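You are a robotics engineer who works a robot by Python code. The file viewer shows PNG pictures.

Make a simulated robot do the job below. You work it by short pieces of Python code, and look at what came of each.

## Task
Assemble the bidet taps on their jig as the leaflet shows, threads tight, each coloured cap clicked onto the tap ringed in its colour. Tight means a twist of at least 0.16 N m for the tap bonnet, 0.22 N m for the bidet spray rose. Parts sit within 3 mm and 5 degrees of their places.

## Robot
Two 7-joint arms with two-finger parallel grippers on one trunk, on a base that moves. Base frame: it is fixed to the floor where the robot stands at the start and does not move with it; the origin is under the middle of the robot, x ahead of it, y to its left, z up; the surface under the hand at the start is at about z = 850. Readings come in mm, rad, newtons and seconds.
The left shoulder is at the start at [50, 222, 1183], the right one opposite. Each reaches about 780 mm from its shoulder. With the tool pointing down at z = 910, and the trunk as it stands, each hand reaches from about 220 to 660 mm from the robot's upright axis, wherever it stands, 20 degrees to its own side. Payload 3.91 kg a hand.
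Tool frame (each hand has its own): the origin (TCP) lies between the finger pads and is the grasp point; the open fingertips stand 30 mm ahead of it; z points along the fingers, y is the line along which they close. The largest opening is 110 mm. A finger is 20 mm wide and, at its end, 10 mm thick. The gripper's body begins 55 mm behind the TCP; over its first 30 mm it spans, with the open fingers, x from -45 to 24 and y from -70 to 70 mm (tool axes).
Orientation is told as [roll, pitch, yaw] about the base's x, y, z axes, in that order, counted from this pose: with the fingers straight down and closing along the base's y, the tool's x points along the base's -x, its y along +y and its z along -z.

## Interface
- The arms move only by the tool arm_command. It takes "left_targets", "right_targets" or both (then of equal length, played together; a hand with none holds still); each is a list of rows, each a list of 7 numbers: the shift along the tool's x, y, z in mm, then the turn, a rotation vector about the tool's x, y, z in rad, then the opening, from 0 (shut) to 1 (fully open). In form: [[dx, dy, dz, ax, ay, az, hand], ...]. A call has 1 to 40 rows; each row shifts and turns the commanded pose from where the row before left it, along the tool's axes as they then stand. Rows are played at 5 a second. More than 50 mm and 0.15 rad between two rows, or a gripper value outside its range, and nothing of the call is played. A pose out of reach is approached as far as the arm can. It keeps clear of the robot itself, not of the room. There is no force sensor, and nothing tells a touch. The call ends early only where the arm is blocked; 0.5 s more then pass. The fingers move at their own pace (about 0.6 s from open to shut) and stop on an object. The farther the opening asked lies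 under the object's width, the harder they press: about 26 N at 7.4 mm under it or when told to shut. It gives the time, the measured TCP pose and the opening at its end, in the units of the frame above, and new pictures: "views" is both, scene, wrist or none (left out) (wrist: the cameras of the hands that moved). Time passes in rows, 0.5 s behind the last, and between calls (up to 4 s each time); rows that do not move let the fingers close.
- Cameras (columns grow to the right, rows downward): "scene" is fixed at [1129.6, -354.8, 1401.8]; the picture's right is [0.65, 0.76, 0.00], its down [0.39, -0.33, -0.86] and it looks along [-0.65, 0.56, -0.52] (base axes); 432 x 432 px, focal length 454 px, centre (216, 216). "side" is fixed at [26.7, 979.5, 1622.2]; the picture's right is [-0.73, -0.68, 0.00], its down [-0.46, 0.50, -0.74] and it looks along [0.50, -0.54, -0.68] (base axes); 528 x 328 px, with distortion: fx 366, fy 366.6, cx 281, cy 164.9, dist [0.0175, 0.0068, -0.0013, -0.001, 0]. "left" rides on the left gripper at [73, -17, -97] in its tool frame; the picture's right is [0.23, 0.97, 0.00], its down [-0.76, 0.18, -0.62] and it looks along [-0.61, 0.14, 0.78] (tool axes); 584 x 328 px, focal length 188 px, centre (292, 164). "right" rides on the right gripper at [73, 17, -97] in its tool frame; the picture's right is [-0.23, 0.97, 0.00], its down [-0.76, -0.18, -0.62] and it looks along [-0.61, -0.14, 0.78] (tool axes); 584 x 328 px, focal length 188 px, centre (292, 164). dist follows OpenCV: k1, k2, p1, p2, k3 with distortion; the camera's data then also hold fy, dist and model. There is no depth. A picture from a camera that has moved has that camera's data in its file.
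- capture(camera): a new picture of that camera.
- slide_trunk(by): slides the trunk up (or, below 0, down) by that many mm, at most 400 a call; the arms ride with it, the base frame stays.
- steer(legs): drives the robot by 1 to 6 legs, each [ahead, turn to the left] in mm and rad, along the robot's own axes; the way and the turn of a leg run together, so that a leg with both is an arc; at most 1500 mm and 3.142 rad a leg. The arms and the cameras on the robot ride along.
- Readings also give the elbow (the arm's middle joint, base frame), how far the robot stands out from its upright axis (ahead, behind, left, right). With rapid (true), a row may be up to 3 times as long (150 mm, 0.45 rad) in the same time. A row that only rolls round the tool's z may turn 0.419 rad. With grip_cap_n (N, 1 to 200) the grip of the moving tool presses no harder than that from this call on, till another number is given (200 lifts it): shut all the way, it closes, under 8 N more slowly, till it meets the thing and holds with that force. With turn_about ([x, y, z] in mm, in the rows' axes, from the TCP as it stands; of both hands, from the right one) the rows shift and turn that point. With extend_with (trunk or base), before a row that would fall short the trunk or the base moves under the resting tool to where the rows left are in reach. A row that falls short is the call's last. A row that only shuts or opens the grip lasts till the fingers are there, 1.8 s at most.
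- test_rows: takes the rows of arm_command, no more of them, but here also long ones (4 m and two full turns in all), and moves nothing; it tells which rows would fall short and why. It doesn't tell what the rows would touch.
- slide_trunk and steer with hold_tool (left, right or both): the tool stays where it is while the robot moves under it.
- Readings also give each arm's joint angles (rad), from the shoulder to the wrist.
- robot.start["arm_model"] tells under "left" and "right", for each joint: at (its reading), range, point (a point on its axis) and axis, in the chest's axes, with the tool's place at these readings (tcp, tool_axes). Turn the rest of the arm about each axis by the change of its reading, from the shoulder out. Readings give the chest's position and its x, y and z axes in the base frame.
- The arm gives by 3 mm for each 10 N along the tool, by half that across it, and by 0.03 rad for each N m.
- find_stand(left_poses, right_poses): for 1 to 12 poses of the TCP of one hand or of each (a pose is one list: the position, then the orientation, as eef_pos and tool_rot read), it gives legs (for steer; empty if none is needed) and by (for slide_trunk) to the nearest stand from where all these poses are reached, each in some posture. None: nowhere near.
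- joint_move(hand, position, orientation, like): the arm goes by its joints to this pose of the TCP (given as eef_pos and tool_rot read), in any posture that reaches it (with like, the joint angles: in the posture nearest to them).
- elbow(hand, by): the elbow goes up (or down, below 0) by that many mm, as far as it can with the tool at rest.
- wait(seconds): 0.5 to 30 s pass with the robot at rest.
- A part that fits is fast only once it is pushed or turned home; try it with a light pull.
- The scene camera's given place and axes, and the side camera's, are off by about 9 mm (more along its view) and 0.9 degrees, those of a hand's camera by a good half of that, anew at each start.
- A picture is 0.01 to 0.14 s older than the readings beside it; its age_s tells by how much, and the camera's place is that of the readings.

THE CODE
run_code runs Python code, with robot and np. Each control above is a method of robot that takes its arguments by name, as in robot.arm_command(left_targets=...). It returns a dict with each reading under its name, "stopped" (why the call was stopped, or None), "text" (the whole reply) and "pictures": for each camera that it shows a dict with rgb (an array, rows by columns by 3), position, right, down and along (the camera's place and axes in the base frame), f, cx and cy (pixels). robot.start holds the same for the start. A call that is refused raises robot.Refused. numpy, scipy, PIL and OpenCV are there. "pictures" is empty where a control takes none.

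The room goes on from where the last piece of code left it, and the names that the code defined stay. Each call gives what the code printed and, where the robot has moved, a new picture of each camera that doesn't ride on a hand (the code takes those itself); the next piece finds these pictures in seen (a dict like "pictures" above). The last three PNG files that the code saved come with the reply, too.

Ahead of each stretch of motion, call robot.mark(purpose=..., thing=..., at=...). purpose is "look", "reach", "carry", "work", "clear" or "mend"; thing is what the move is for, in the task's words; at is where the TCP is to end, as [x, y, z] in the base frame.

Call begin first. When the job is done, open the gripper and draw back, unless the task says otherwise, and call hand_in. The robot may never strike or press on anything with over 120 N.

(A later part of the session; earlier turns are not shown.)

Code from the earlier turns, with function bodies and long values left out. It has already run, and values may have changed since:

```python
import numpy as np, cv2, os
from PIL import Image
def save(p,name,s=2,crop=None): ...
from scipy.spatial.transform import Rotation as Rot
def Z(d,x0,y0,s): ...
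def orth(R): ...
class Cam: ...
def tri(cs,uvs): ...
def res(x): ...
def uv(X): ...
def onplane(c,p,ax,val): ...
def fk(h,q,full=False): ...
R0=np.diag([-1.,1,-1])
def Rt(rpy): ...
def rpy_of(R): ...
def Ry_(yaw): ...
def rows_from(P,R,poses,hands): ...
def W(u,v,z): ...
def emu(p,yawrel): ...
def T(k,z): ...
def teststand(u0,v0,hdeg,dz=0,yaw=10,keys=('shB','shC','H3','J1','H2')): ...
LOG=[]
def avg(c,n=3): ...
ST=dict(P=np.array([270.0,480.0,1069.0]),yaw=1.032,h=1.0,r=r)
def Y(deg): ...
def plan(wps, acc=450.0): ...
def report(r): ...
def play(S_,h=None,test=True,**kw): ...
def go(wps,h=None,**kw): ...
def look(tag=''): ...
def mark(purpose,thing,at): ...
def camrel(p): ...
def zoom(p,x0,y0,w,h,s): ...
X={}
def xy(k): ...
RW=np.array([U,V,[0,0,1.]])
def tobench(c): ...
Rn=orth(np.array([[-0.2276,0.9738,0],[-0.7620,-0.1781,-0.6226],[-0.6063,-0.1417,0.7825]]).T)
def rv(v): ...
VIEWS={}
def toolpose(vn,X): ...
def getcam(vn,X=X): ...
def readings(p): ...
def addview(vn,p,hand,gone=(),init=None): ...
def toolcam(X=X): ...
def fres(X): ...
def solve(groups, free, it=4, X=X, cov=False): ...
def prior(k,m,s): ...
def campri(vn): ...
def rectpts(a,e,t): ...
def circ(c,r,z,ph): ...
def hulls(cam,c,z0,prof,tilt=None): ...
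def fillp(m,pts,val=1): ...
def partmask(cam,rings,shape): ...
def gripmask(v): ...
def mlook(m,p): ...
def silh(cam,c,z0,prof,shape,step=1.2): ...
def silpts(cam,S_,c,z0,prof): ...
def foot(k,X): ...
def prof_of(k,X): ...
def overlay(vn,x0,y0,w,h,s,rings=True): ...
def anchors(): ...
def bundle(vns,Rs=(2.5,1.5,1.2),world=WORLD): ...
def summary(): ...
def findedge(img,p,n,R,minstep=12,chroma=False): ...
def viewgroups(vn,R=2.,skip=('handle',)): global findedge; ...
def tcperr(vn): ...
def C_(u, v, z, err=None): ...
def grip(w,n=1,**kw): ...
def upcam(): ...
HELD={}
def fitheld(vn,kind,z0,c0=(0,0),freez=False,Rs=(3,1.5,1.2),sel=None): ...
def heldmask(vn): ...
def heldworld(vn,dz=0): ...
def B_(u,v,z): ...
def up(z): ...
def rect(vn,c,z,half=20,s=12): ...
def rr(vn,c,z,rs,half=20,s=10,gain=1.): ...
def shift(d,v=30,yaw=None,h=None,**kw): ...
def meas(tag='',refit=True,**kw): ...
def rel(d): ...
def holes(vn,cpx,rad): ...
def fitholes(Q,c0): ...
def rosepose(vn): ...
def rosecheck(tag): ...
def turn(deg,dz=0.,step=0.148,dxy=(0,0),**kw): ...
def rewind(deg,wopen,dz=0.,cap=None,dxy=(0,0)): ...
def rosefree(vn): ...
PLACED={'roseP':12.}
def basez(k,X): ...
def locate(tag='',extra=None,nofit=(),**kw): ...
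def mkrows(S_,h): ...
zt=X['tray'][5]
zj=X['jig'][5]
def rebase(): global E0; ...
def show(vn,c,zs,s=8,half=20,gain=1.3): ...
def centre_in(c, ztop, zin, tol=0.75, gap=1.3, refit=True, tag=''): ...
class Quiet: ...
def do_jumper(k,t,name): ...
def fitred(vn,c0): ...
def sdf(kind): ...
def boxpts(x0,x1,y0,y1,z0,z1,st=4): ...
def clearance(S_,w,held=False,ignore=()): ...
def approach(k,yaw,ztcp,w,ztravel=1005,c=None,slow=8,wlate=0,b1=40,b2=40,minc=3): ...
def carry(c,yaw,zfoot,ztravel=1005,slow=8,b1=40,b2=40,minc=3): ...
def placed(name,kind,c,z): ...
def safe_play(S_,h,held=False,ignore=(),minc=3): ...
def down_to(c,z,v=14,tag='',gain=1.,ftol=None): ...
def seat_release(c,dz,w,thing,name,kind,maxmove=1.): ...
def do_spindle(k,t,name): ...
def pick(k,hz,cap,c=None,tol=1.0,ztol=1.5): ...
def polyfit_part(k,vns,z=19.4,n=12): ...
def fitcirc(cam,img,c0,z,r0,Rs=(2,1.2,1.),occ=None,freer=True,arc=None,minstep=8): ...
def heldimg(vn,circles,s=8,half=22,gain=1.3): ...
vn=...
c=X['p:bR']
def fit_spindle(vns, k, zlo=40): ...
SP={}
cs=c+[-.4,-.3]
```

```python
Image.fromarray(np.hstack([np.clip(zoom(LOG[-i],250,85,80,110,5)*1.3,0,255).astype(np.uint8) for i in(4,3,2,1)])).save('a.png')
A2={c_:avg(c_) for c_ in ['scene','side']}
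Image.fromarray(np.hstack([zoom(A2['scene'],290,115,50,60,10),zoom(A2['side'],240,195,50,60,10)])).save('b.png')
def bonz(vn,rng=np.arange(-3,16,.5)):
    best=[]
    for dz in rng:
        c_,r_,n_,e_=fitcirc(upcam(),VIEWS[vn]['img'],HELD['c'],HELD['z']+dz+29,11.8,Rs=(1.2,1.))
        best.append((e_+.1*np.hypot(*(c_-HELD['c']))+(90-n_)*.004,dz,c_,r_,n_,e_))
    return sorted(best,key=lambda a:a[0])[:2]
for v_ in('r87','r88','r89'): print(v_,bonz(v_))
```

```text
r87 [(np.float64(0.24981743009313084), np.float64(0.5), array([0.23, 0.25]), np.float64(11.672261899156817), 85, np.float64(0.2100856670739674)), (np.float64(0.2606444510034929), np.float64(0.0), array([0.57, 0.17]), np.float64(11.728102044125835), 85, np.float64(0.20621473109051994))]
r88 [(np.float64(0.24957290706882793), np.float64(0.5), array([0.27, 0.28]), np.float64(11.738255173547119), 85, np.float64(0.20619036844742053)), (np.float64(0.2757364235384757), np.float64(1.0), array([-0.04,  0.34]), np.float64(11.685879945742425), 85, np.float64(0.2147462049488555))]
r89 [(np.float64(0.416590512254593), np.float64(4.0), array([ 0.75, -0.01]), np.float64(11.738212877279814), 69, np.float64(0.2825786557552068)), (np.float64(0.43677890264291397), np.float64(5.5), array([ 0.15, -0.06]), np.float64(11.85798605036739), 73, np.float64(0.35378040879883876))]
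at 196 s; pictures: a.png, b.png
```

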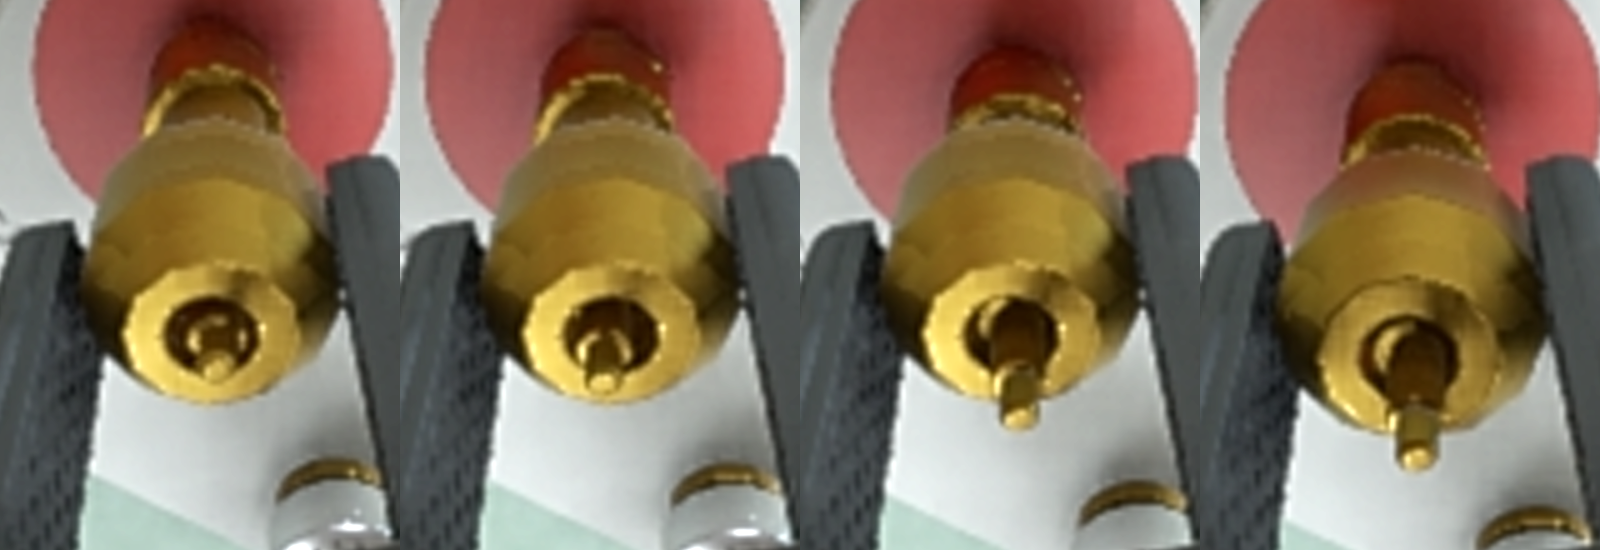

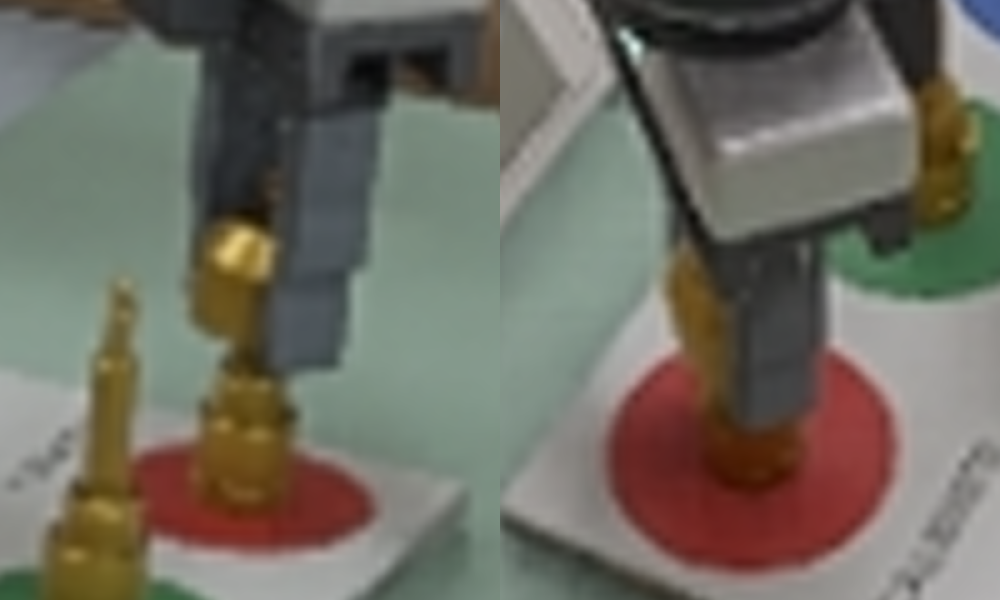

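```python
def bonpose(vn,init,show=False):
    # [x,y,z of the top face's centre in the upright tool frame, tilt about y]
    cam=upcam();img=VIEWS[vn]['img'];Y_={'a':np.array(init,float)};occ=gripmask(VIEWS[vn])
    def rad(r_,ph,poly): return r_/np.cos((ph+np.pi/12-np.pi/12)%(np.pi/6)-np.pi/12) if poly else r_+0*ph
    spec=[(11.6,0,np.linspace(0,2*np.pi,90),1),(18.35,-9.5,np.linspace(2.2,4.0,40),1),(18.35,-29,np.linspace(2.2,3.8,40),1),(6.4,0,np.linspace(1.6,4.6,24),0)]
    L=np.vstack([np.c_[rad(r_,ph,po)*np.cos(ph),rad(r_,ph,po)*np.sin(ph),0*ph+z] for r_,z,ph,po in spec]);Tn=np.vstack([np.c_[-np.sin(ph),np.cos(ph),0*ph] for r_,z,ph,po in spec])
    def P3(a,L): return L@rv([0,a[3],0]).T+a[:3]
    for R in(2,1.5,1.2,1.):
        p=cam.proj(P3(Y_['a'],L));t=cam.proj(P3(Y_['a'],L+Tn*.01))-p;n=np.c_[t[:,1],-t[:,0]]/np.linalg.norm(t,axis=1)[:,None]
        d,ok=findedge(img,p,n,R,6);ok&=mlook(occ,p)==0;e=(p+n*d[:,None])[ok];n=n[ok];Lk=L[ok]
        f=lambda Y_:((cam.proj(P3(Y_['a'],Lk))-e)*n).sum(1)/.25
        s=solve([(['a'],f,1.5,.3),prior('a',init,[2,.5,1.5,.1])],['a'],3,X=Y_,cov=True)
    a=Y_['a'];print(vn,'top',a[:3],'tilt deg',round(np.degrees(a[3]),1),'sd',s['a'][:3],round(np.degrees(s['a'][3]),1),'res',round(np.median(np.abs(f(Y_)))*.25,2),len(e))
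    im=np.clip(zoom(VIEWS[vn]['p'],260,100,66,85,6)*1.3,0,255).astype(np.uint8)
    for q in cam.proj(P3(a,L)): cv2.circle(im,tuple(np.round((q-[260,100])*6-.5).astype(int)),1,(0,255,255),-1)
    return a,im
z0=HELD['z']+29
a88,i1=bonpose('r88',[.25,.05,z0,0]);a89,i2=bonpose('r89',[.9,0,z0+3.4,-.12])
with Quiet():
    mark('mend','tap bonnet onto the red tap',B_(*c,zj+25+33))
    shift([0,0,8],20);locate('ease',extra=heldmask)
    rest=ST['err'][2];print(rest)
    if rest>2: shift([0,0,rest+.3],15);locate('eased',extra=heldmask)
a90,i3=bonpose(ST['vn'],a89)
Image.fromarray(np.hstack([i1,i2,i3])).save('a.png')
```

```text
r88 top [ 0.16  0.28 -5.98] tilt deg -0.4 sd [0.17 0.06 0.29] 0.3 res 0.36 169
r89 top [-0.03 -0.22 -1.22] tilt deg -6.2 sd [0.2  0.07 0.35] 0.3 res 0.33 167
t 197.0 cmd [577.74 457.72 934.84] 228.0 err(uvz) [-0.91  1.63  1.86] rot [-0.03 -0.05  0.25] w 36.7
r90 ease tcp [577.15 458.88 937.67] err [-0.59  1.16  2.83] tilt [-0.07 -0.    0.15] vs read [ 0.59 -0.29  0.54] res 0.08
2.833566710594255
t 198.2 cmd [577.74 457.72 937.97] 228.0 err(uvz) [-1.97  0.06 -1.07] rot [-0.26 -0.    0.19] w 36.7
r91 eased tcp [577.14 458.22 937.87] err [-0.6  0.5 -0.1] tilt [-0.17  0.09  0.16] vs read [ 0.58 -0.41  0.18] res 0.07
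r91 top [ 0.56 -0.24 -1.53] tilt deg -3.1 sd [0.24 0.09 0.39] 0.4 res 0.47 98
at 198 s; pictures: scene, side, a.png
```

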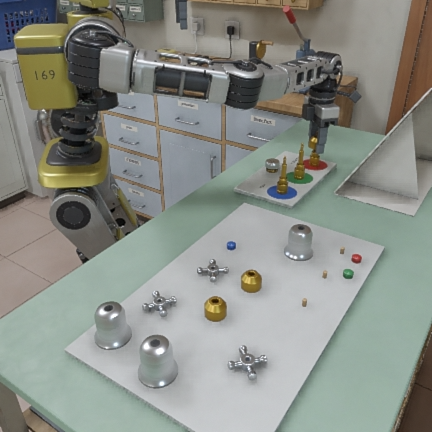

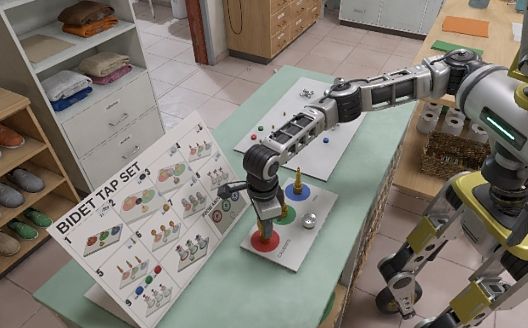

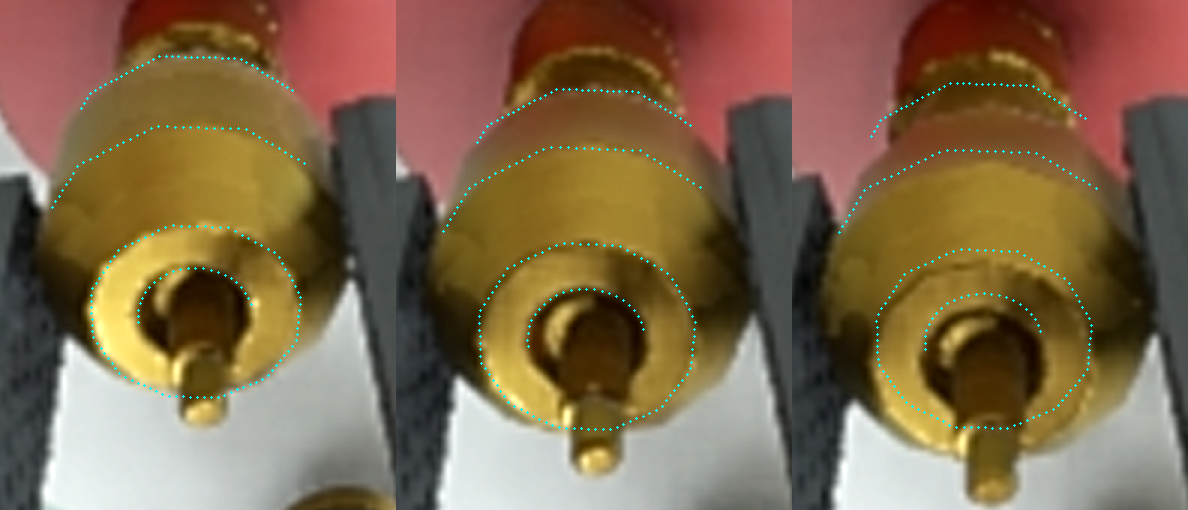

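```python
def bonpose(vn,init,ps=(2,.5,2,.1)):
    cam=upcam();img=VIEWS[vn]['img'];Y_={'a':np.array(init,float)};occ=gripmask(VIEWS[vn])
    def rad(r_,ph,poly): return r_/np.cos((ph+np.pi/12)%(np.pi/6)-np.pi/12) if poly else r_+0*ph
    spec=[(11.5,0,np.linspace(0,2*np.pi,90),1),(18.35,-9.5,np.linspace(2.0,3.9,40),1),(18.35,-29,np.linspace(2.1,3.7,40),1),(6.4,0,np.linspace(1.5,4.4,24),0)]
    L=np.vstack([np.c_[rad(r_,ph,po)*np.cos(ph),rad(r_,ph,po)*np.sin(ph),0*ph+z] for r_,z,ph,po in spec]);Tn=np.vstack([np.c_[-np.sin(ph),np.cos(ph),0*ph] for r_,z,ph,po in spec])
    def P3(a,L): return L@rv([0,a[3],0]).T+a[:3]
    for R in(2,1.5,1.2,1.):
        p=cam.proj(P3(Y_['a'],L));t=cam.proj(P3(Y_['a'],L+Tn*.01))-p;n=np.c_[t[:,1],-t[:,0]]/np.linalg.norm(t,axis=1)[:,None]
        d,ok=findedge(img,p,n,R,6);ok&=mlook(occ,p)==0;e=(p+n*d[:,None])[ok];n=n[ok];Lk=L[ok]
        f=lambda Y_:((cam.proj(P3(Y_['a'],Lk))-e)*n).sum(1)/.25
        s=solve([(['a'],f,1.5,.3),prior('a',init,ps)],['a'],3,X=Y_,cov=True)
    a=Y_['a'];print(vn,'top',a[:3],'tilt deg',round(np.degrees(a[3]),1),'res',round(np.median(np.abs(f(Y_)))*.25,2),len(e))
    im=np.clip(zoom(VIEWS[vn]['p'],260,100,66,85,6)*1.3,0,255).astype(np.uint8)
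    for q in cam.proj(P3(a,L)): cv2.circle(im,tuple(np.round((q-[260,100])*6-.5).astype(int)),1,(0,255,255),-1)
    return a,im
def topworld(vn,a):
    P_,R_=toolpose(vn,X); return P_+R_@R0@a[:3]
ims=[]
for v_,ini in(('r84',[.25,.05,z0,0]),('r88',[.25,.05,z0,0]),('r89',[0,0,z0+5,-.11]),('r91',[0,0,z0+9,-.14])):
    a,im=bonpose(v_,ini);ims.append(im);print(topworld(v_,a)-np.r_[c,zj])
Image.fromarray(np.hstack(ims)).save('a.png')
cam=getcam('r91');print('tip',cam.onz((260+(990-792)/6,100+485/6),zj+95.2)[:2]-c, getcam('r88').onz((260+204/6,100+411/6),zj+95.2)[:2]-c)
```

```text
r84 top [ 0.81 -0.16 -7.23] tilt deg 0.4 res 0.17 184
[  18.28 -334.09   22.2 ]
r88 top [-0.18  0.31 -5.41] tilt deg 0.1 res 0.22 177
[ 0.22  1.11 80.42]
r89 top [-0.86  0.03  0.37] tilt deg -6.3 res 0.27 181
[ 1.02  1.53 78.08]
r91 top [-0.71 -0.06  3.85] tilt deg -7.6 res 0.22 175
[ 0.91  0.45 77.9 ]
tip [ 0.7  -0.55] [-0.36 -0.32]
at 198 s; pictures: a.png
```

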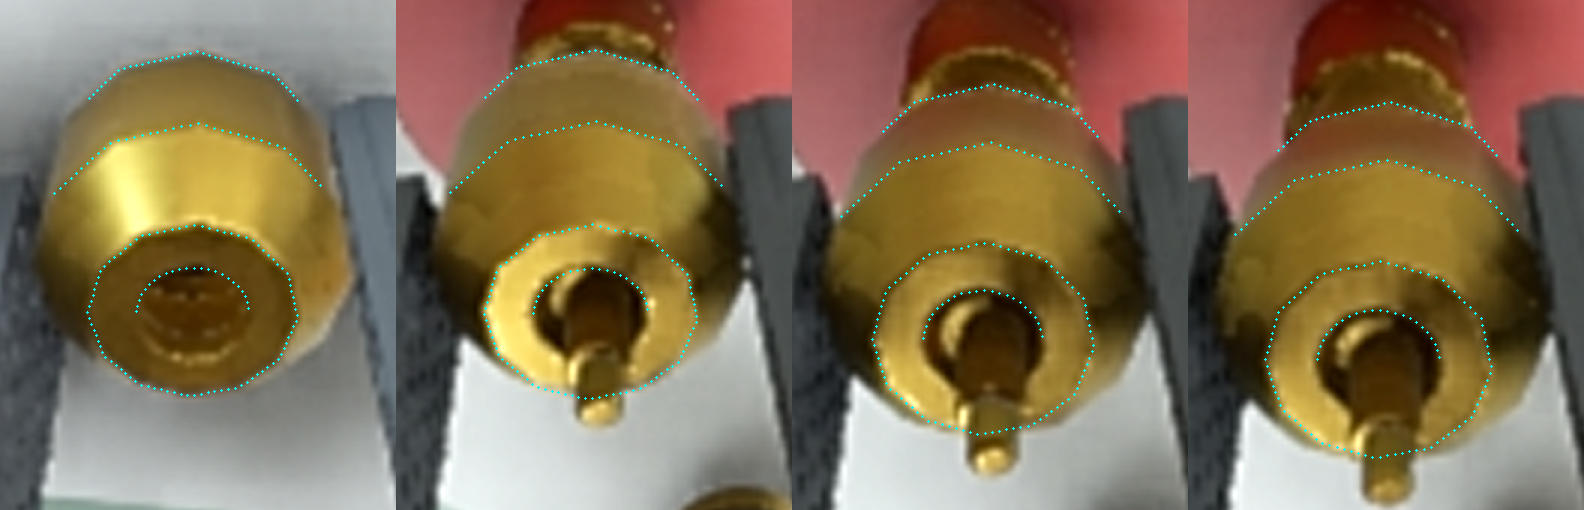

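```python
aB=a.copy();HELD.update(z=aB[2]-29,c=np.array([1.5,0.]))
def play_poses(poses,h=None):
    h=ST['h'] if h is None else h
    rows=rows_from(ST['P'],ST['Rerr']@Ry_(ST['yaw']),poses,[h]*len(poses))
    t=robot.test_rows(right_targets=rows)['text']
    if not t.startswith('every'): raise RuntimeError(t)
    r=robot.arm_command(right_targets=rows,views='none')
    ST.update(P=poses[-1][0].copy(),Rerr=poses[-1][1]@Ry_(ST['yaw']).T,h=h,r=r);report(r)
def holeworld(vn,dz=-5):
    P_,R_=toolpose(vn,X);Rb=R_@R0@rv([0,aB[3],0]);return P_+R_@R0@aB[:3]+Rb@[0,0,dz],np.degrees(Rb[:2,2])
def tshift(d,n=3):
    R_=ST['Rerr']@Ry_(ST['yaw']);d=RW.T@np.array(d,float)
    play_poses([(ST['P']+d*f,R_) for f in (1-np.cos(np.pi*np.arange(1,n+1)/n))/2])
hl,ax=holeworld('r91');print(hl-np.r_[c,zj],ax)
Rc_=Ry_(ST['yaw']);piv=R0@(aB[:3]+rv([0,aB[3],0])@[0,0,-5]);pw=ST['P']+Rc_@piv
d=RW.T@(np.r_[c+[-.2,-.35],zj+76]-hl);yax=Rc_@R0@[0,1,0];poses=[]
for f,g in((.5,0),(.9,.25),(1,.6),(1,.9),(1,1)):
    R_=rv(yax*-aB[3]*g)@Rc_;poses.append((pw+d*[g,g,f]-R_@piv,R_))
with Quiet():
    play_poses(poses);vn=locate('levelled',extra=heldmask)
aB2,im=bonpose(vn,aB,ps=(.5,.3,.5,.02));hl,ax=holeworld(vn);print(hl-np.r_[c,zj],ax)
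Image.fromarray(np.hstack([im,rr(vn,c,zj+95.2,[2.4],17,15,1.3),rr(vn,c,hl[2]+5,[6.4,11.6],17,15,1.3)])).save('a.png')
```

```text
[ 0.46 -0.06 72.95] [5.17 5.84]
t 199.5 cmd [576.99 457.32 941.01] 228.0 err(uvz) [-1.95  0.04 -1.91] rot [ 6.59 -3.34  0.13] w 36.7
r92 levelled tcp [575.38 457.18 940.  ] err [-1.61 -0.14 -1.  ] tilt [ 5.54 -5.07  0.06] vs read [ 3.01  3.19 -2.87] res 0.2 
r92 top [-0.65 -0.16  3.56] tilt deg -7.5 res 0.21 173
[-1.21 -0.99 75.1 ] [0.04 0.14]
at 200 s; pictures: scene, side, a.png
```

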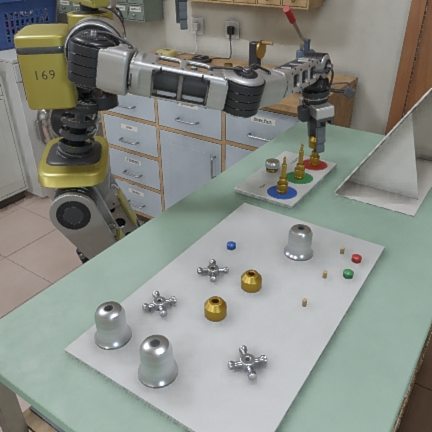

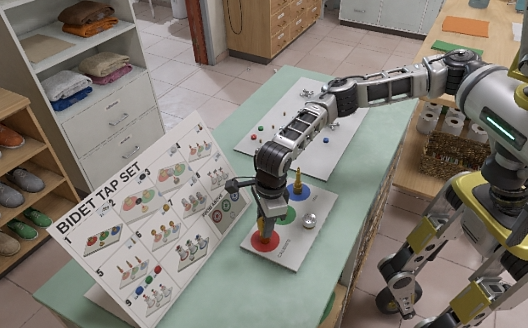

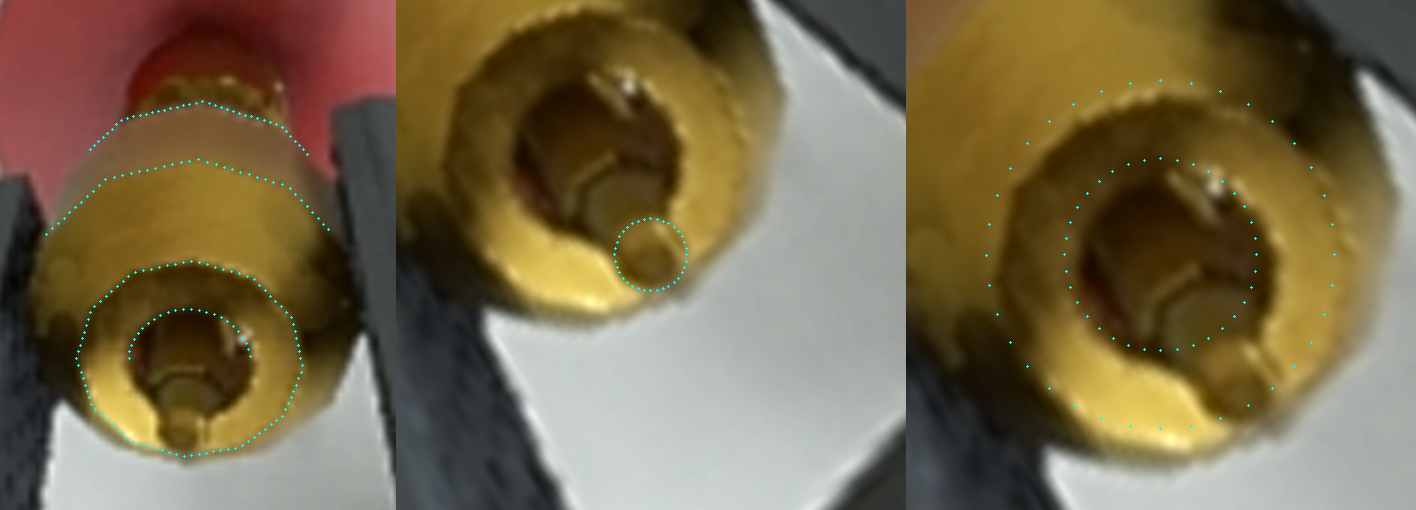

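```python
def readings(p):
    r=p['r'];Rc=RW@Ry_(p['cmdyaw']);e=RW@np.array(r['right_eef_pos']);Re=RW@Rt(r['right_tool_rot'])
    ch=np.array(r['chest position']); Rch=orth(np.array(r['chest axes']).T)
    f,Rf=fk('right',r['right_joint angles']); f=RW@(ch+Rch@f);Rf=RW@Rch@Rf
    c=tobench(Cam(p)); Rk=c.R@Rn.T; k=c.C-orth(Re+Rf)@np.array([72.7,16.8,-97.5])
    rr=[Rot.from_matrix(a@Rc.T).as_rotvec() for a in (Re,Rf,Rk)]
    return Rc,np.array([e,f,k]),np.array(rr)
with Quiet(): vn=locate('levelled',extra=heldmask)
aB=(aB+aB2)/2;hl,ax=holeworld(vn);print(hl-np.r_[c,zj],ax)
tip=getcam(vn).onz((260+179/6,100+432/6),zj+95.3)[:2];print('tip',tip-c)
with Quiet():
    tshift(np.r_[(tip+c+[-.3,-.3])/2-hl[:2],0]*.9,2);vn=locate('centred',extra=heldmask)
hl,ax=holeworld(vn);print(hl-np.r_[c,zj],ax)
Image.fromarray(np.hstack([np.clip(zoom(LOG[-1],260,100,66,85,6)*1.3,0,255).astype(np.uint8),rr(vn,c,zj+95.2,[2.4],17,15,1.3),rr(vn,c,hl[2]+5,[6.4,11.6],17,15,1.3)])).save('a.png')
```

```text
r93 levelled tcp [575.4  457.28 939.81] err [-1.59 -0.04 -1.2 ] tilt [ 5.48 -5.04  0.06] vs read [ 0.03  0.08 -0.2 ] res 0.16
[-1.22 -0.86 74.75] [0.02 0.15]
tip [-0.    0.68]
t 200.4 cmd [577.95 458.26 941.01] 228.0 err(uvz) [-2.01  1.96 -1.31] rot [ 6.59 -3.34  0.13] w 36.7
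r94 centred tcp [576.57 459.62 939.55] err [-1.38  1.36 -1.46] tilt [ 5.48 -5.06  0.04] vs read [ 0.62 -0.1  -0.16] res 0.16
[-0.05  1.48 74.49] [0.01 0.15]
at 200 s; pictures: scene, side, a.png
```

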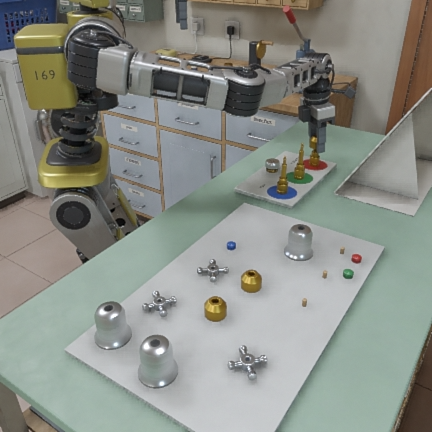

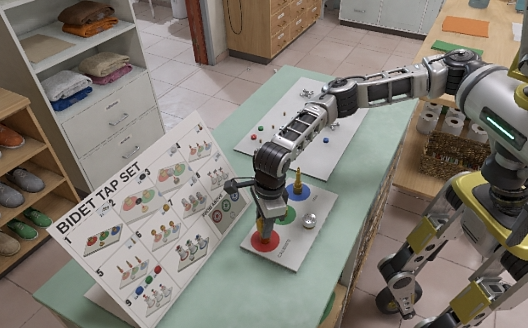

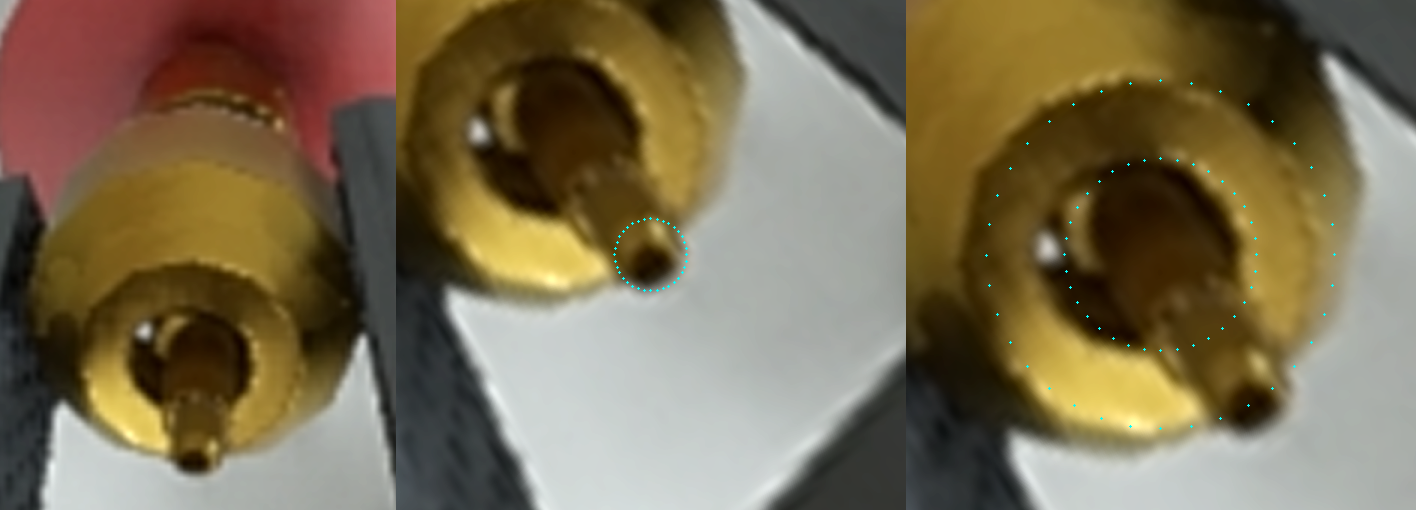

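```python
R_=ST['Rerr']@Ry_(ST['yaw'])
def tpath(ds):
    R_=ST['Rerr']@Ry_(ST['yaw']);play_poses([(ST['P']+RW.T@np.array(d,float),R_) for d in ds])
with Quiet():
    tpath([(0,-.1,-1.2),(0,-.4,-2.4),(-.05,-.8,-2.9),(-.1,-1.2,-3.1)]);vn=locate('slide',extra=heldmask)
aB2,im=bonpose(vn,aB,ps=(.5,.3,.5,.02));hl,ax=holeworld(vn);print(hl-np.r_[c,zj],ax)
Image.fromarray(np.hstack([im,rr(vn,c,zj+95.2,[2.4],17,15,1.3),rr(vn,c,hl[2]+5,[6.4,11.6],17,15,1.3)])).save('a.png')
```

```text
t 201.2 cmd [577.85 457.06 937.91] 228.0 err(uvz) [-3.04  1.71  0.79] rot [ 6.7  -3.39  0.13] w 36.7
r95 slide tcp [576.3  458.82 938.31] err [-1.55  1.76  0.41] tilt [ 5.52 -5.09  0.06] vs read [ 0.87  0.28 -0.08] res 0.2 
r95 top [-0.79 -0.09  3.85] tilt deg -8.1 res 0.2 175
[-0.32  0.68 73.26] [-0.02  0.12]
at 201 s; pictures: scene, side, a.png
```

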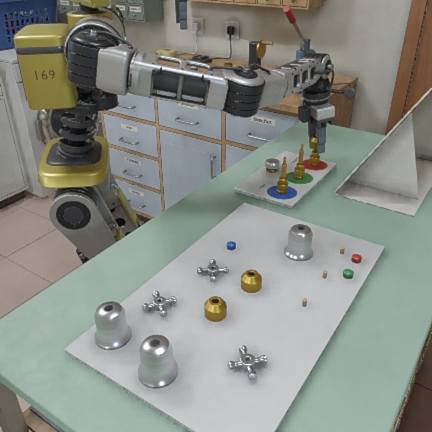

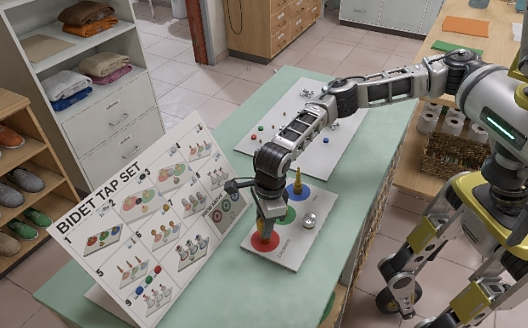

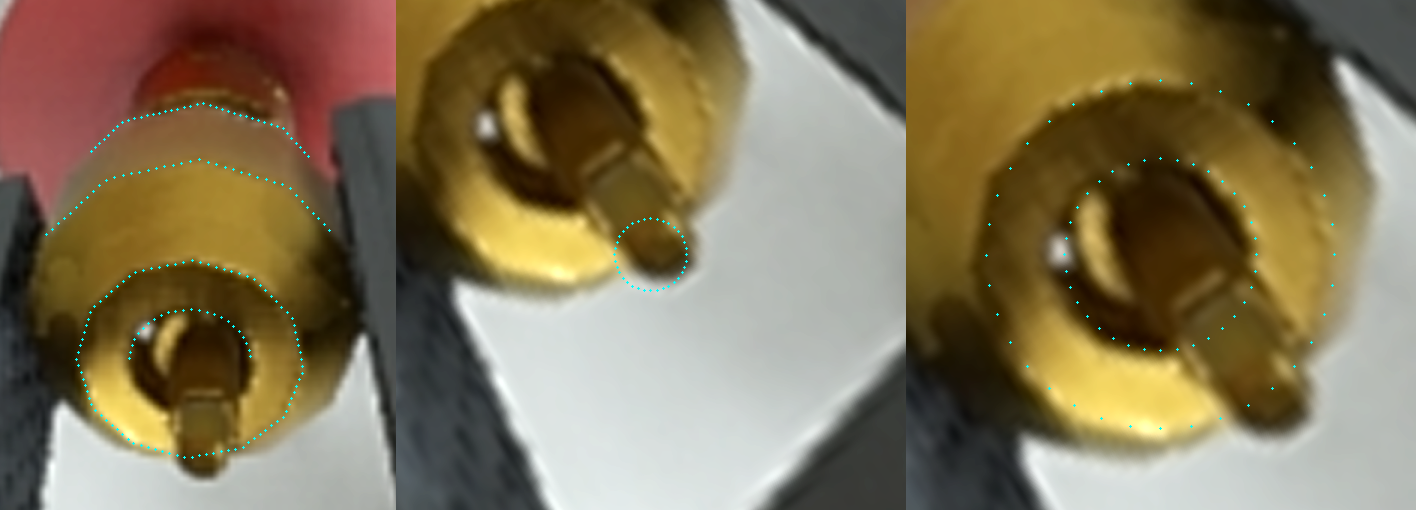

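```python
with Quiet():
    tpath([(0,0,1.8),(.05,-.3,2.9),(.1,-.8,2.9)]);vn=locate('lift',extra=heldmask)
aB2,im=bonpose(vn,aB,ps=(.5,.3,.5,.02));hl,ax=holeworld(vn);print(hl-np.r_[c,zj],ax)
Image.fromarray(np.hstack([im,rr(vn,c,zj+95.2,[2.4],17,15,1.3),rr(vn,c,hl[2]+5,[6.4,11.6],17,15,1.3)])).save('a.png')
```

```text
t 202.0 cmd [577.95 456.26 940.81] 228.0 err(uvz) [-2.17  0.79 -1.01] rot [ 6.59 -3.34  0.13] w 36.7
r96 lift tcp [575.93 457.13 939.93] err [-2.03  0.87 -0.87] tilt [ 5.51 -5.    0.04] vs read [ 0.28 -0.13 -0.32] res 0.18
r96 top [-0.84 -0.1   3.96] tilt deg -7.7 res 0.2 173
[-0.7  -1.01 74.88] [0.07 0.13]
at 202 s; pictures: scene, side, a.png
```

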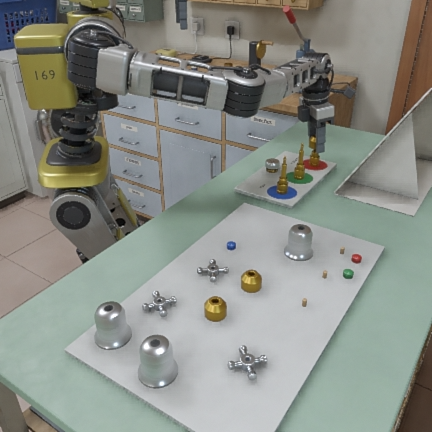

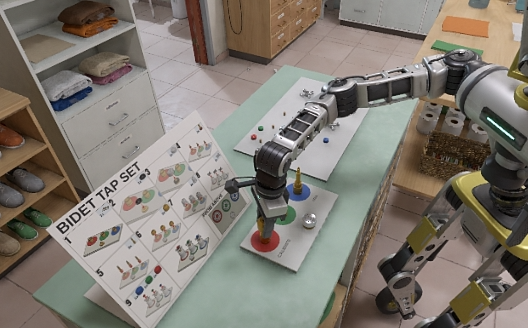

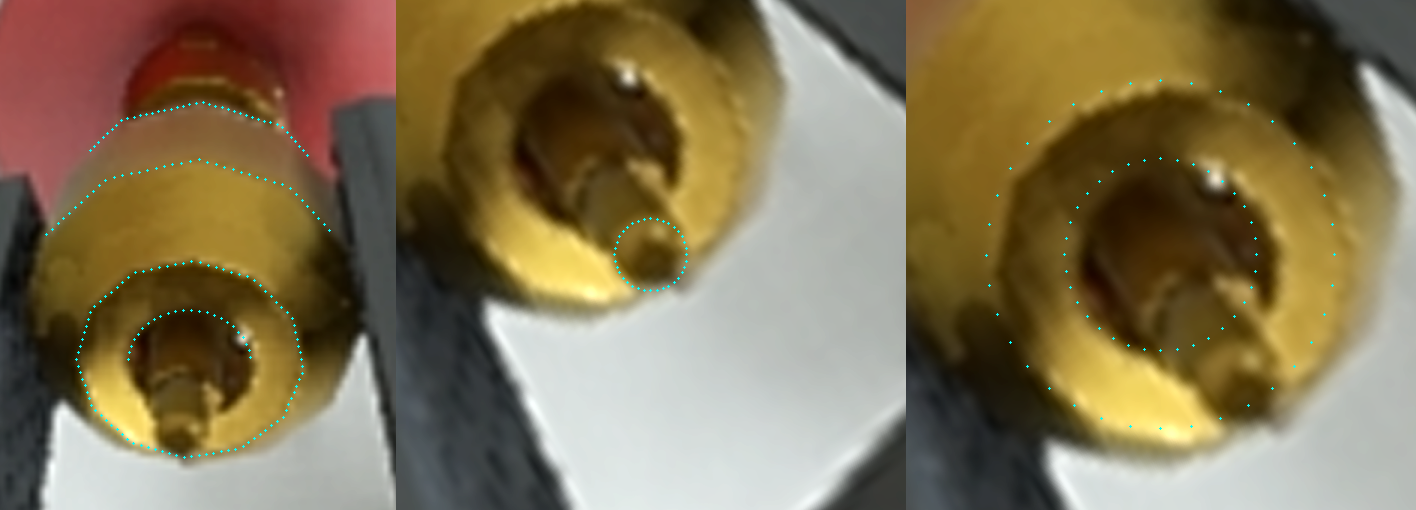

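```python
with Quiet():
    tpath([(.1,.55,-.1),(.1,.6,-1),(.1,.6,-2.6),(.1,.6,-4)]);vn=locate('try',extra=heldmask)
aB2,im=bonpose(vn,aB,ps=(.5,.3,.5,.02));hl,ax=holeworld(vn);print(hl-np.r_[c,zj],ax)
Image.fromarray(np.hstack([im,rr(vn,c,zj+95.2,[2.4],17,15,1.3),rr(vn,c,hl[2]+5,[6.4,11.6],17,15,1.3)])).save('a.png')
```

```text
t 203.0 cmd [578.05 456.86 936.81] 228.0 err(uvz) [-2.01  1.88  0.59] rot [ 6.75 -3.29  0.14] w 36.7
r97 try tcp [576.39 458.11 938.22] err [-1.66  1.25  1.41] tilt [ 5.63 -5.03  0.05] vs read [0.02 0.4  0.3 ] res 0.22
r97 top [-0.6  -0.17  3.51] tilt deg -7.9 res 0.19 171
[-0.23 -0.02 73.16] [0.04 0.  ]
at 203 s; pictures: scene, side, a.png
```

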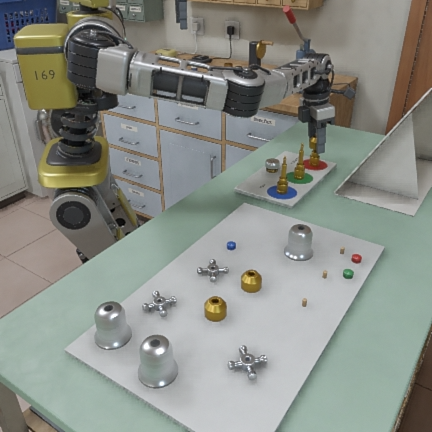

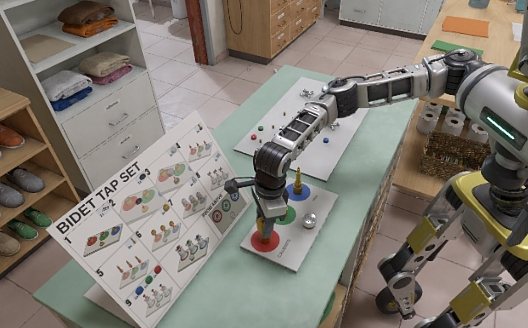

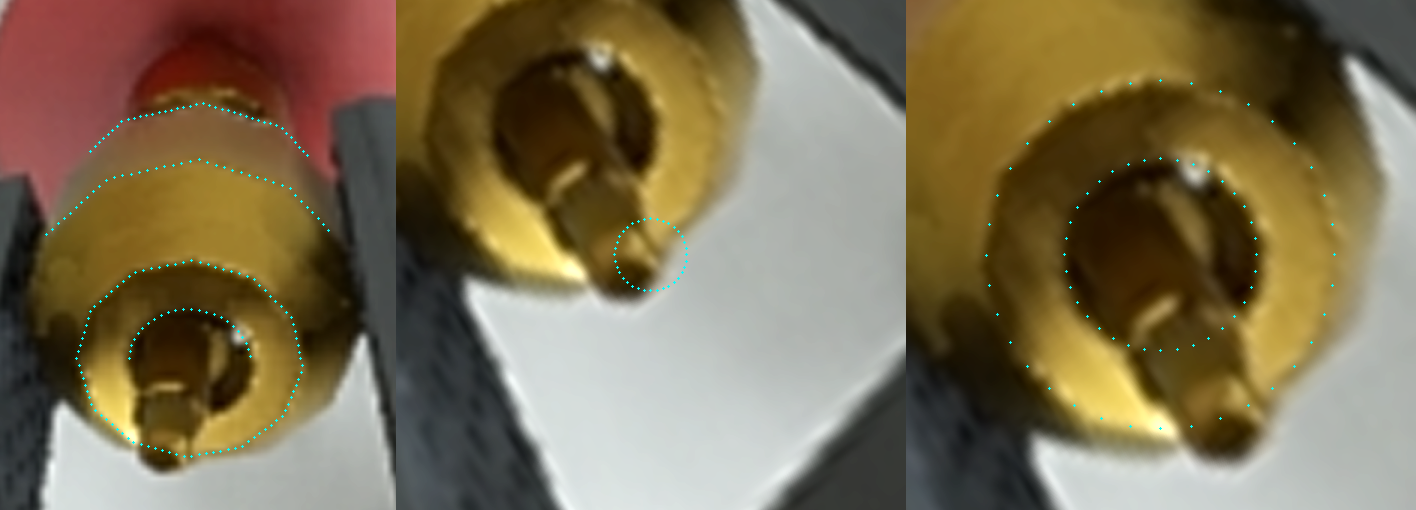

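```python
with Quiet():
    tpath([(0,0,1.2),(0,0,2.4),(0,0,3.0)]);vn=locate('lift',extra=heldmask)
aB2,im=bonpose(vn,aB,ps=(.5,.3,.5,.02));hl,ax=holeworld(vn);print(hl-np.r_[c,zj],ax)
Image.fromarray(np.hstack([im,rr(vn,c,zj+95.2,[2.4],17,15,1.3),rr(vn,c,hl[2]+5,[6.4,11.6],17,15,1.3)])).save('a.png')
```

```text
t 204.4 cmd [578.05 456.86 939.81] 228.0 err(uvz) [-2.7   1.24 -1.71] rot [ 6.59 -3.34  0.13] w 36.7
r98 lift tcp [576.46 458.16 938.82] err [-1.59  1.3  -0.99] tilt [ 5.5  -5.05  0.04] vs read [ 0.97  0.03 -0.35] res 0.22
r98 top [-0.78 -0.07  3.84] tilt deg -8.0 res 0.19 169
[-0.16  0.02 73.77] [0.02 0.14]
at 204 s; pictures: scene, side, a.png
```

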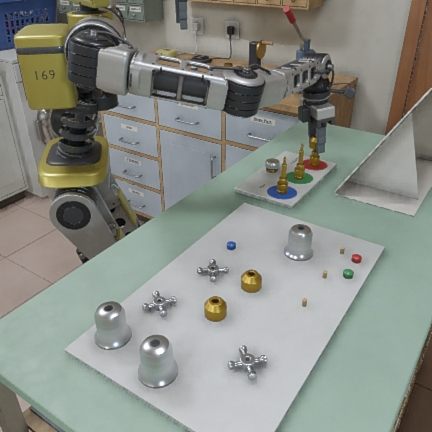

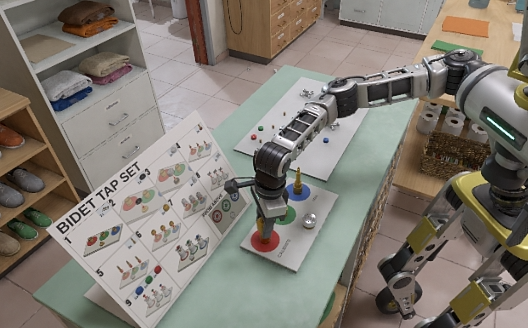

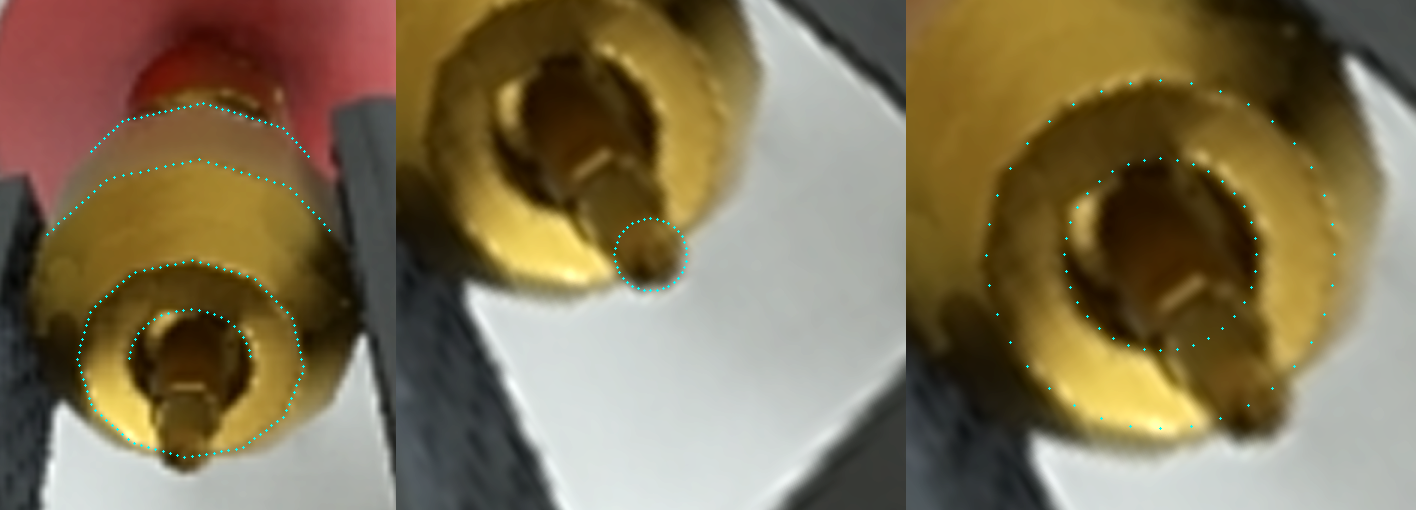

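```python
with Quiet():
    tpath([(0,0,-.8),(0,0,-2),(0,0,-3.5)]);vn=locate('try',extra=heldmask)
    hl,ax=holeworld(vn);o=hl-np.r_[c,zj];print(o,ax);ims=[zoom(LOG[-1],255,95,76,110,4)]
    if o[2]<71.3:
        for zgoal in(64,51.5):
            tshift([-o[0]*.5,-o[1]*.5,zgoal-o[2]],4);vn=locate('down',extra=heldmask)
            hl,ax=holeworld(vn);o=hl-np.r_[c,zj];print(o,ax);ims.append(zoom(LOG[-1],255,95,76,110,4))
            if o[2]>zgoal+1.5: break
aB2,im=bonpose(vn,aB,ps=(.5,.3,.5,.02))
Image.fromarray(np.hstack(ims)).save('a.png')
```

```text
t 205.2 cmd [578.05 456.86 936.31] 228.0 err(uvz) [-2.05  2.1   2.59] rot [ 6.75 -3.29  0.14] w 36.7
r99 try tcp [576.68 458.4  938.15] err [-1.37  1.54  1.84] tilt [ 5.63 -5.06  0.04] vs read [ 0.64 -0.03 -0.44] res 0.2 
[ 0.06  0.26 73.1 ] [0.01 0.01]
r99 top [-0.71 -0.14  3.75] tilt deg -8.0 res 0.2 169
at 205 s; pictures: scene, side, a.png
```

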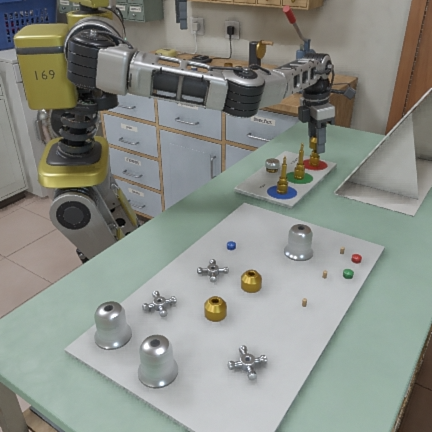

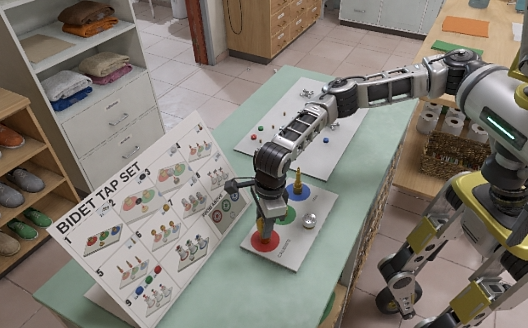

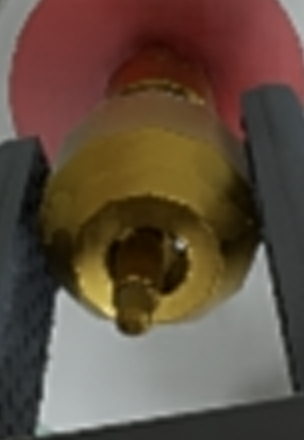

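```python
def gam(im,g=.6): return (255*(im/255.)**g).astype(np.uint8)
ims=[gam(rr(v_,X['p:boB']+[0,-.4],zt+29,[],11,18,1.)) for v_ in('r29','r30','r37')]+[gam(rr('r84',X['p:boA'],zt+29,[],11,18,1.))]
ims2=[gam(zoom(VIEWS[v_]['p'],275,138,33,44,12)) for v_ in('r88','r94','r98','r99')]
Image.fromarray(np.vstack([np.hstack(ims),np.hstack(ims2)])).save('a.png')
for v_ in('r29','r30','r37','r84'): print(getcam(v_).C-np.r_[X['p:boB'] if v_!='r84' else X['p:boA'],zt+29])
Image.fromarray(np.hstack([zoom(VIEWS['r43']['p'],100,25,115,65,7),zoom(VIEWS['r3']['p'],355,25,85,65,7)])).save('b.png')
```

```text
[ -8.44 -67.48 127.43]
[-10.14 -68.37 116.99]
[ -9.47  -3.44 116.57]
[ 11.05 -72.21 103.71]
at 205 s; pictures: a.png, b.png
```

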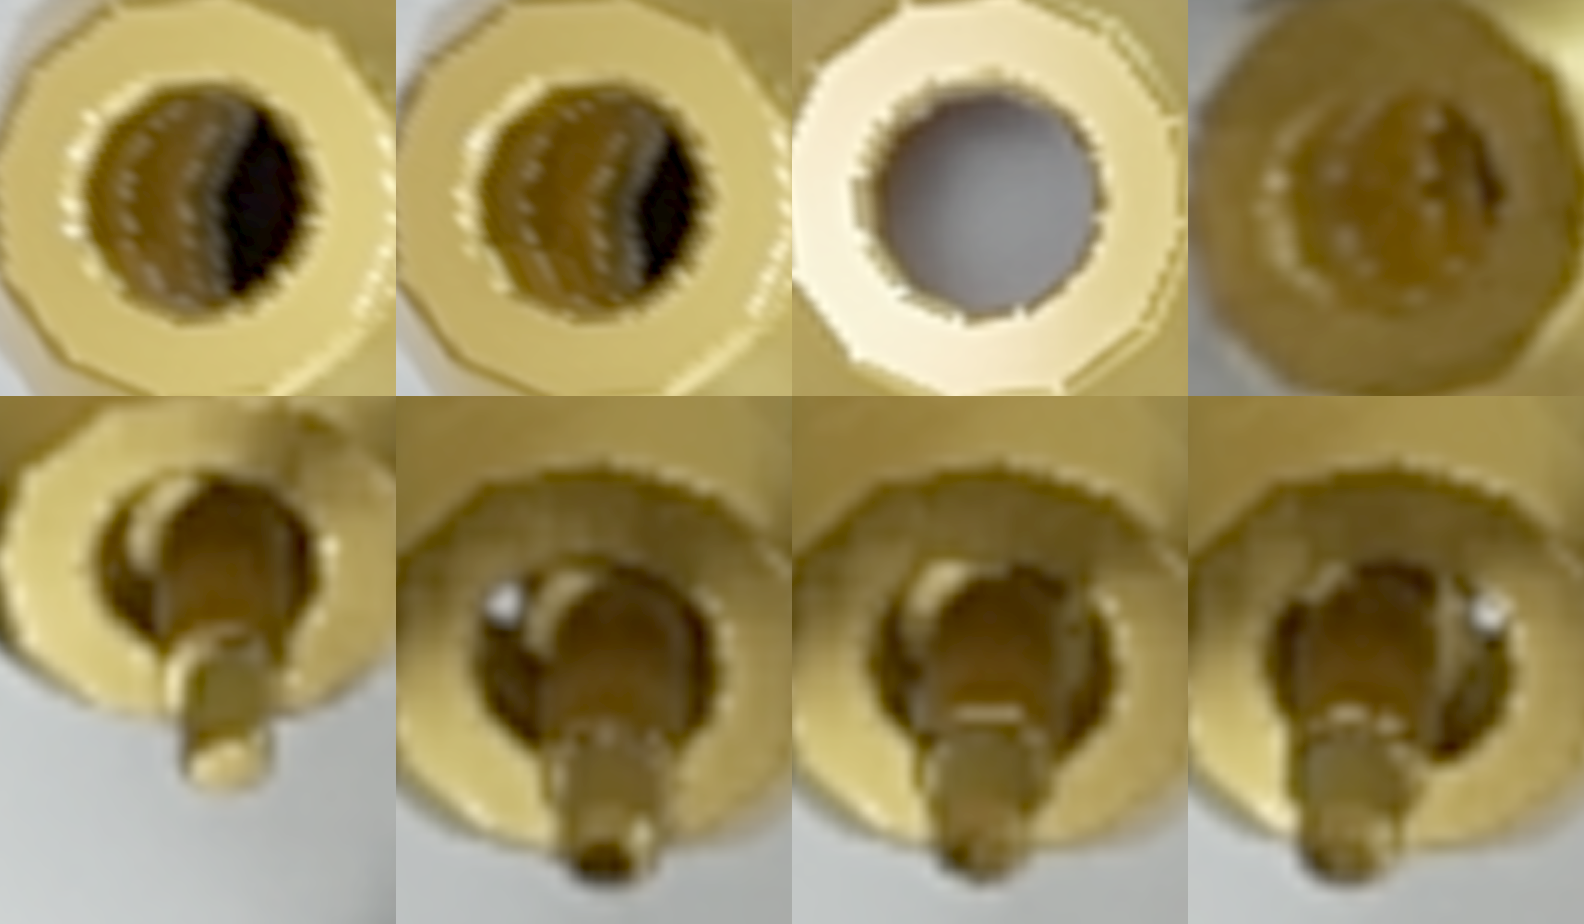

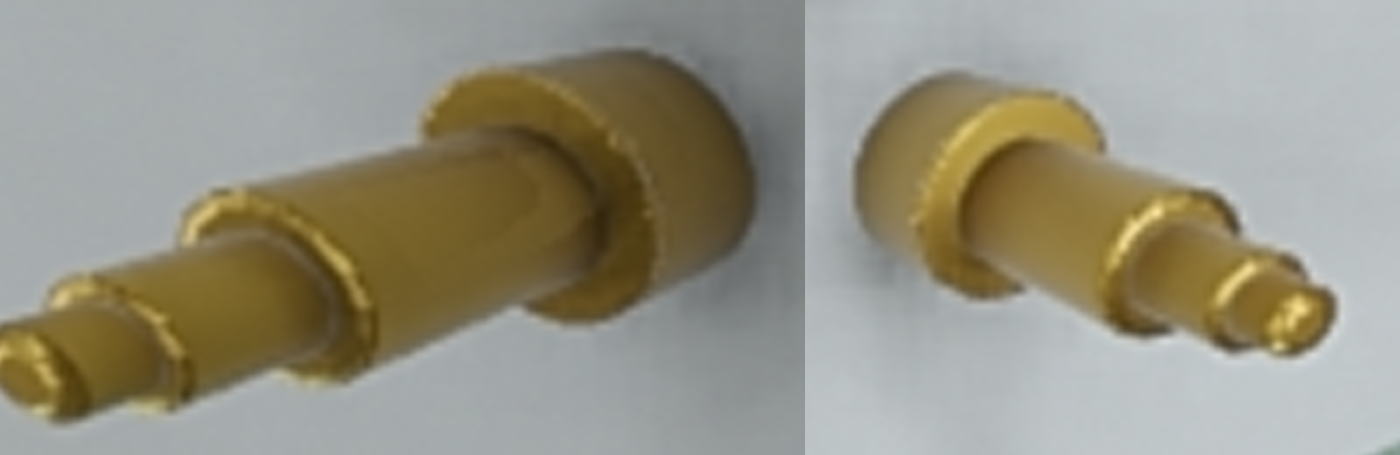

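```python
def tlook(tag,save_=True):
    vn=locate(tag,extra=heldmask);hl,ax=holeworld(vn,-4);o=hl-np.r_[c,zj];print('hole',o,ax)
    IMS.append(np.vstack([gam(zoom(LOG[-1],275,138,33,44,9)),gam(rr(vn,c,zj+95.2,[2.4],16.5,9,1.)[:297,:297])]));Image.fromarray(np.hstack(IMS[-5:])).save('a.png');return o
IMS=[]
with Quiet():
    tpath([(0,0,1.2),(0,0,2.2)]);o=tlook('ease')
```

```text
t 205.7 cmd [578.05 456.86 938.51] 228.0 err(uvz) [-1.56  1.24 -0.91] rot [ 6.75 -3.29  0.14] w 36.7
r100 ease tcp [577.1  457.94 938.22] err [-0.95  1.07 -0.29] tilt [ 5.58 -5.05  0.07] vs read [0.21 0.06 0.22] res 0.18
hole [ 0.48 -0.2  74.16] [0.02 0.06]
at 206 s; pictures: scene, side, a.png
```

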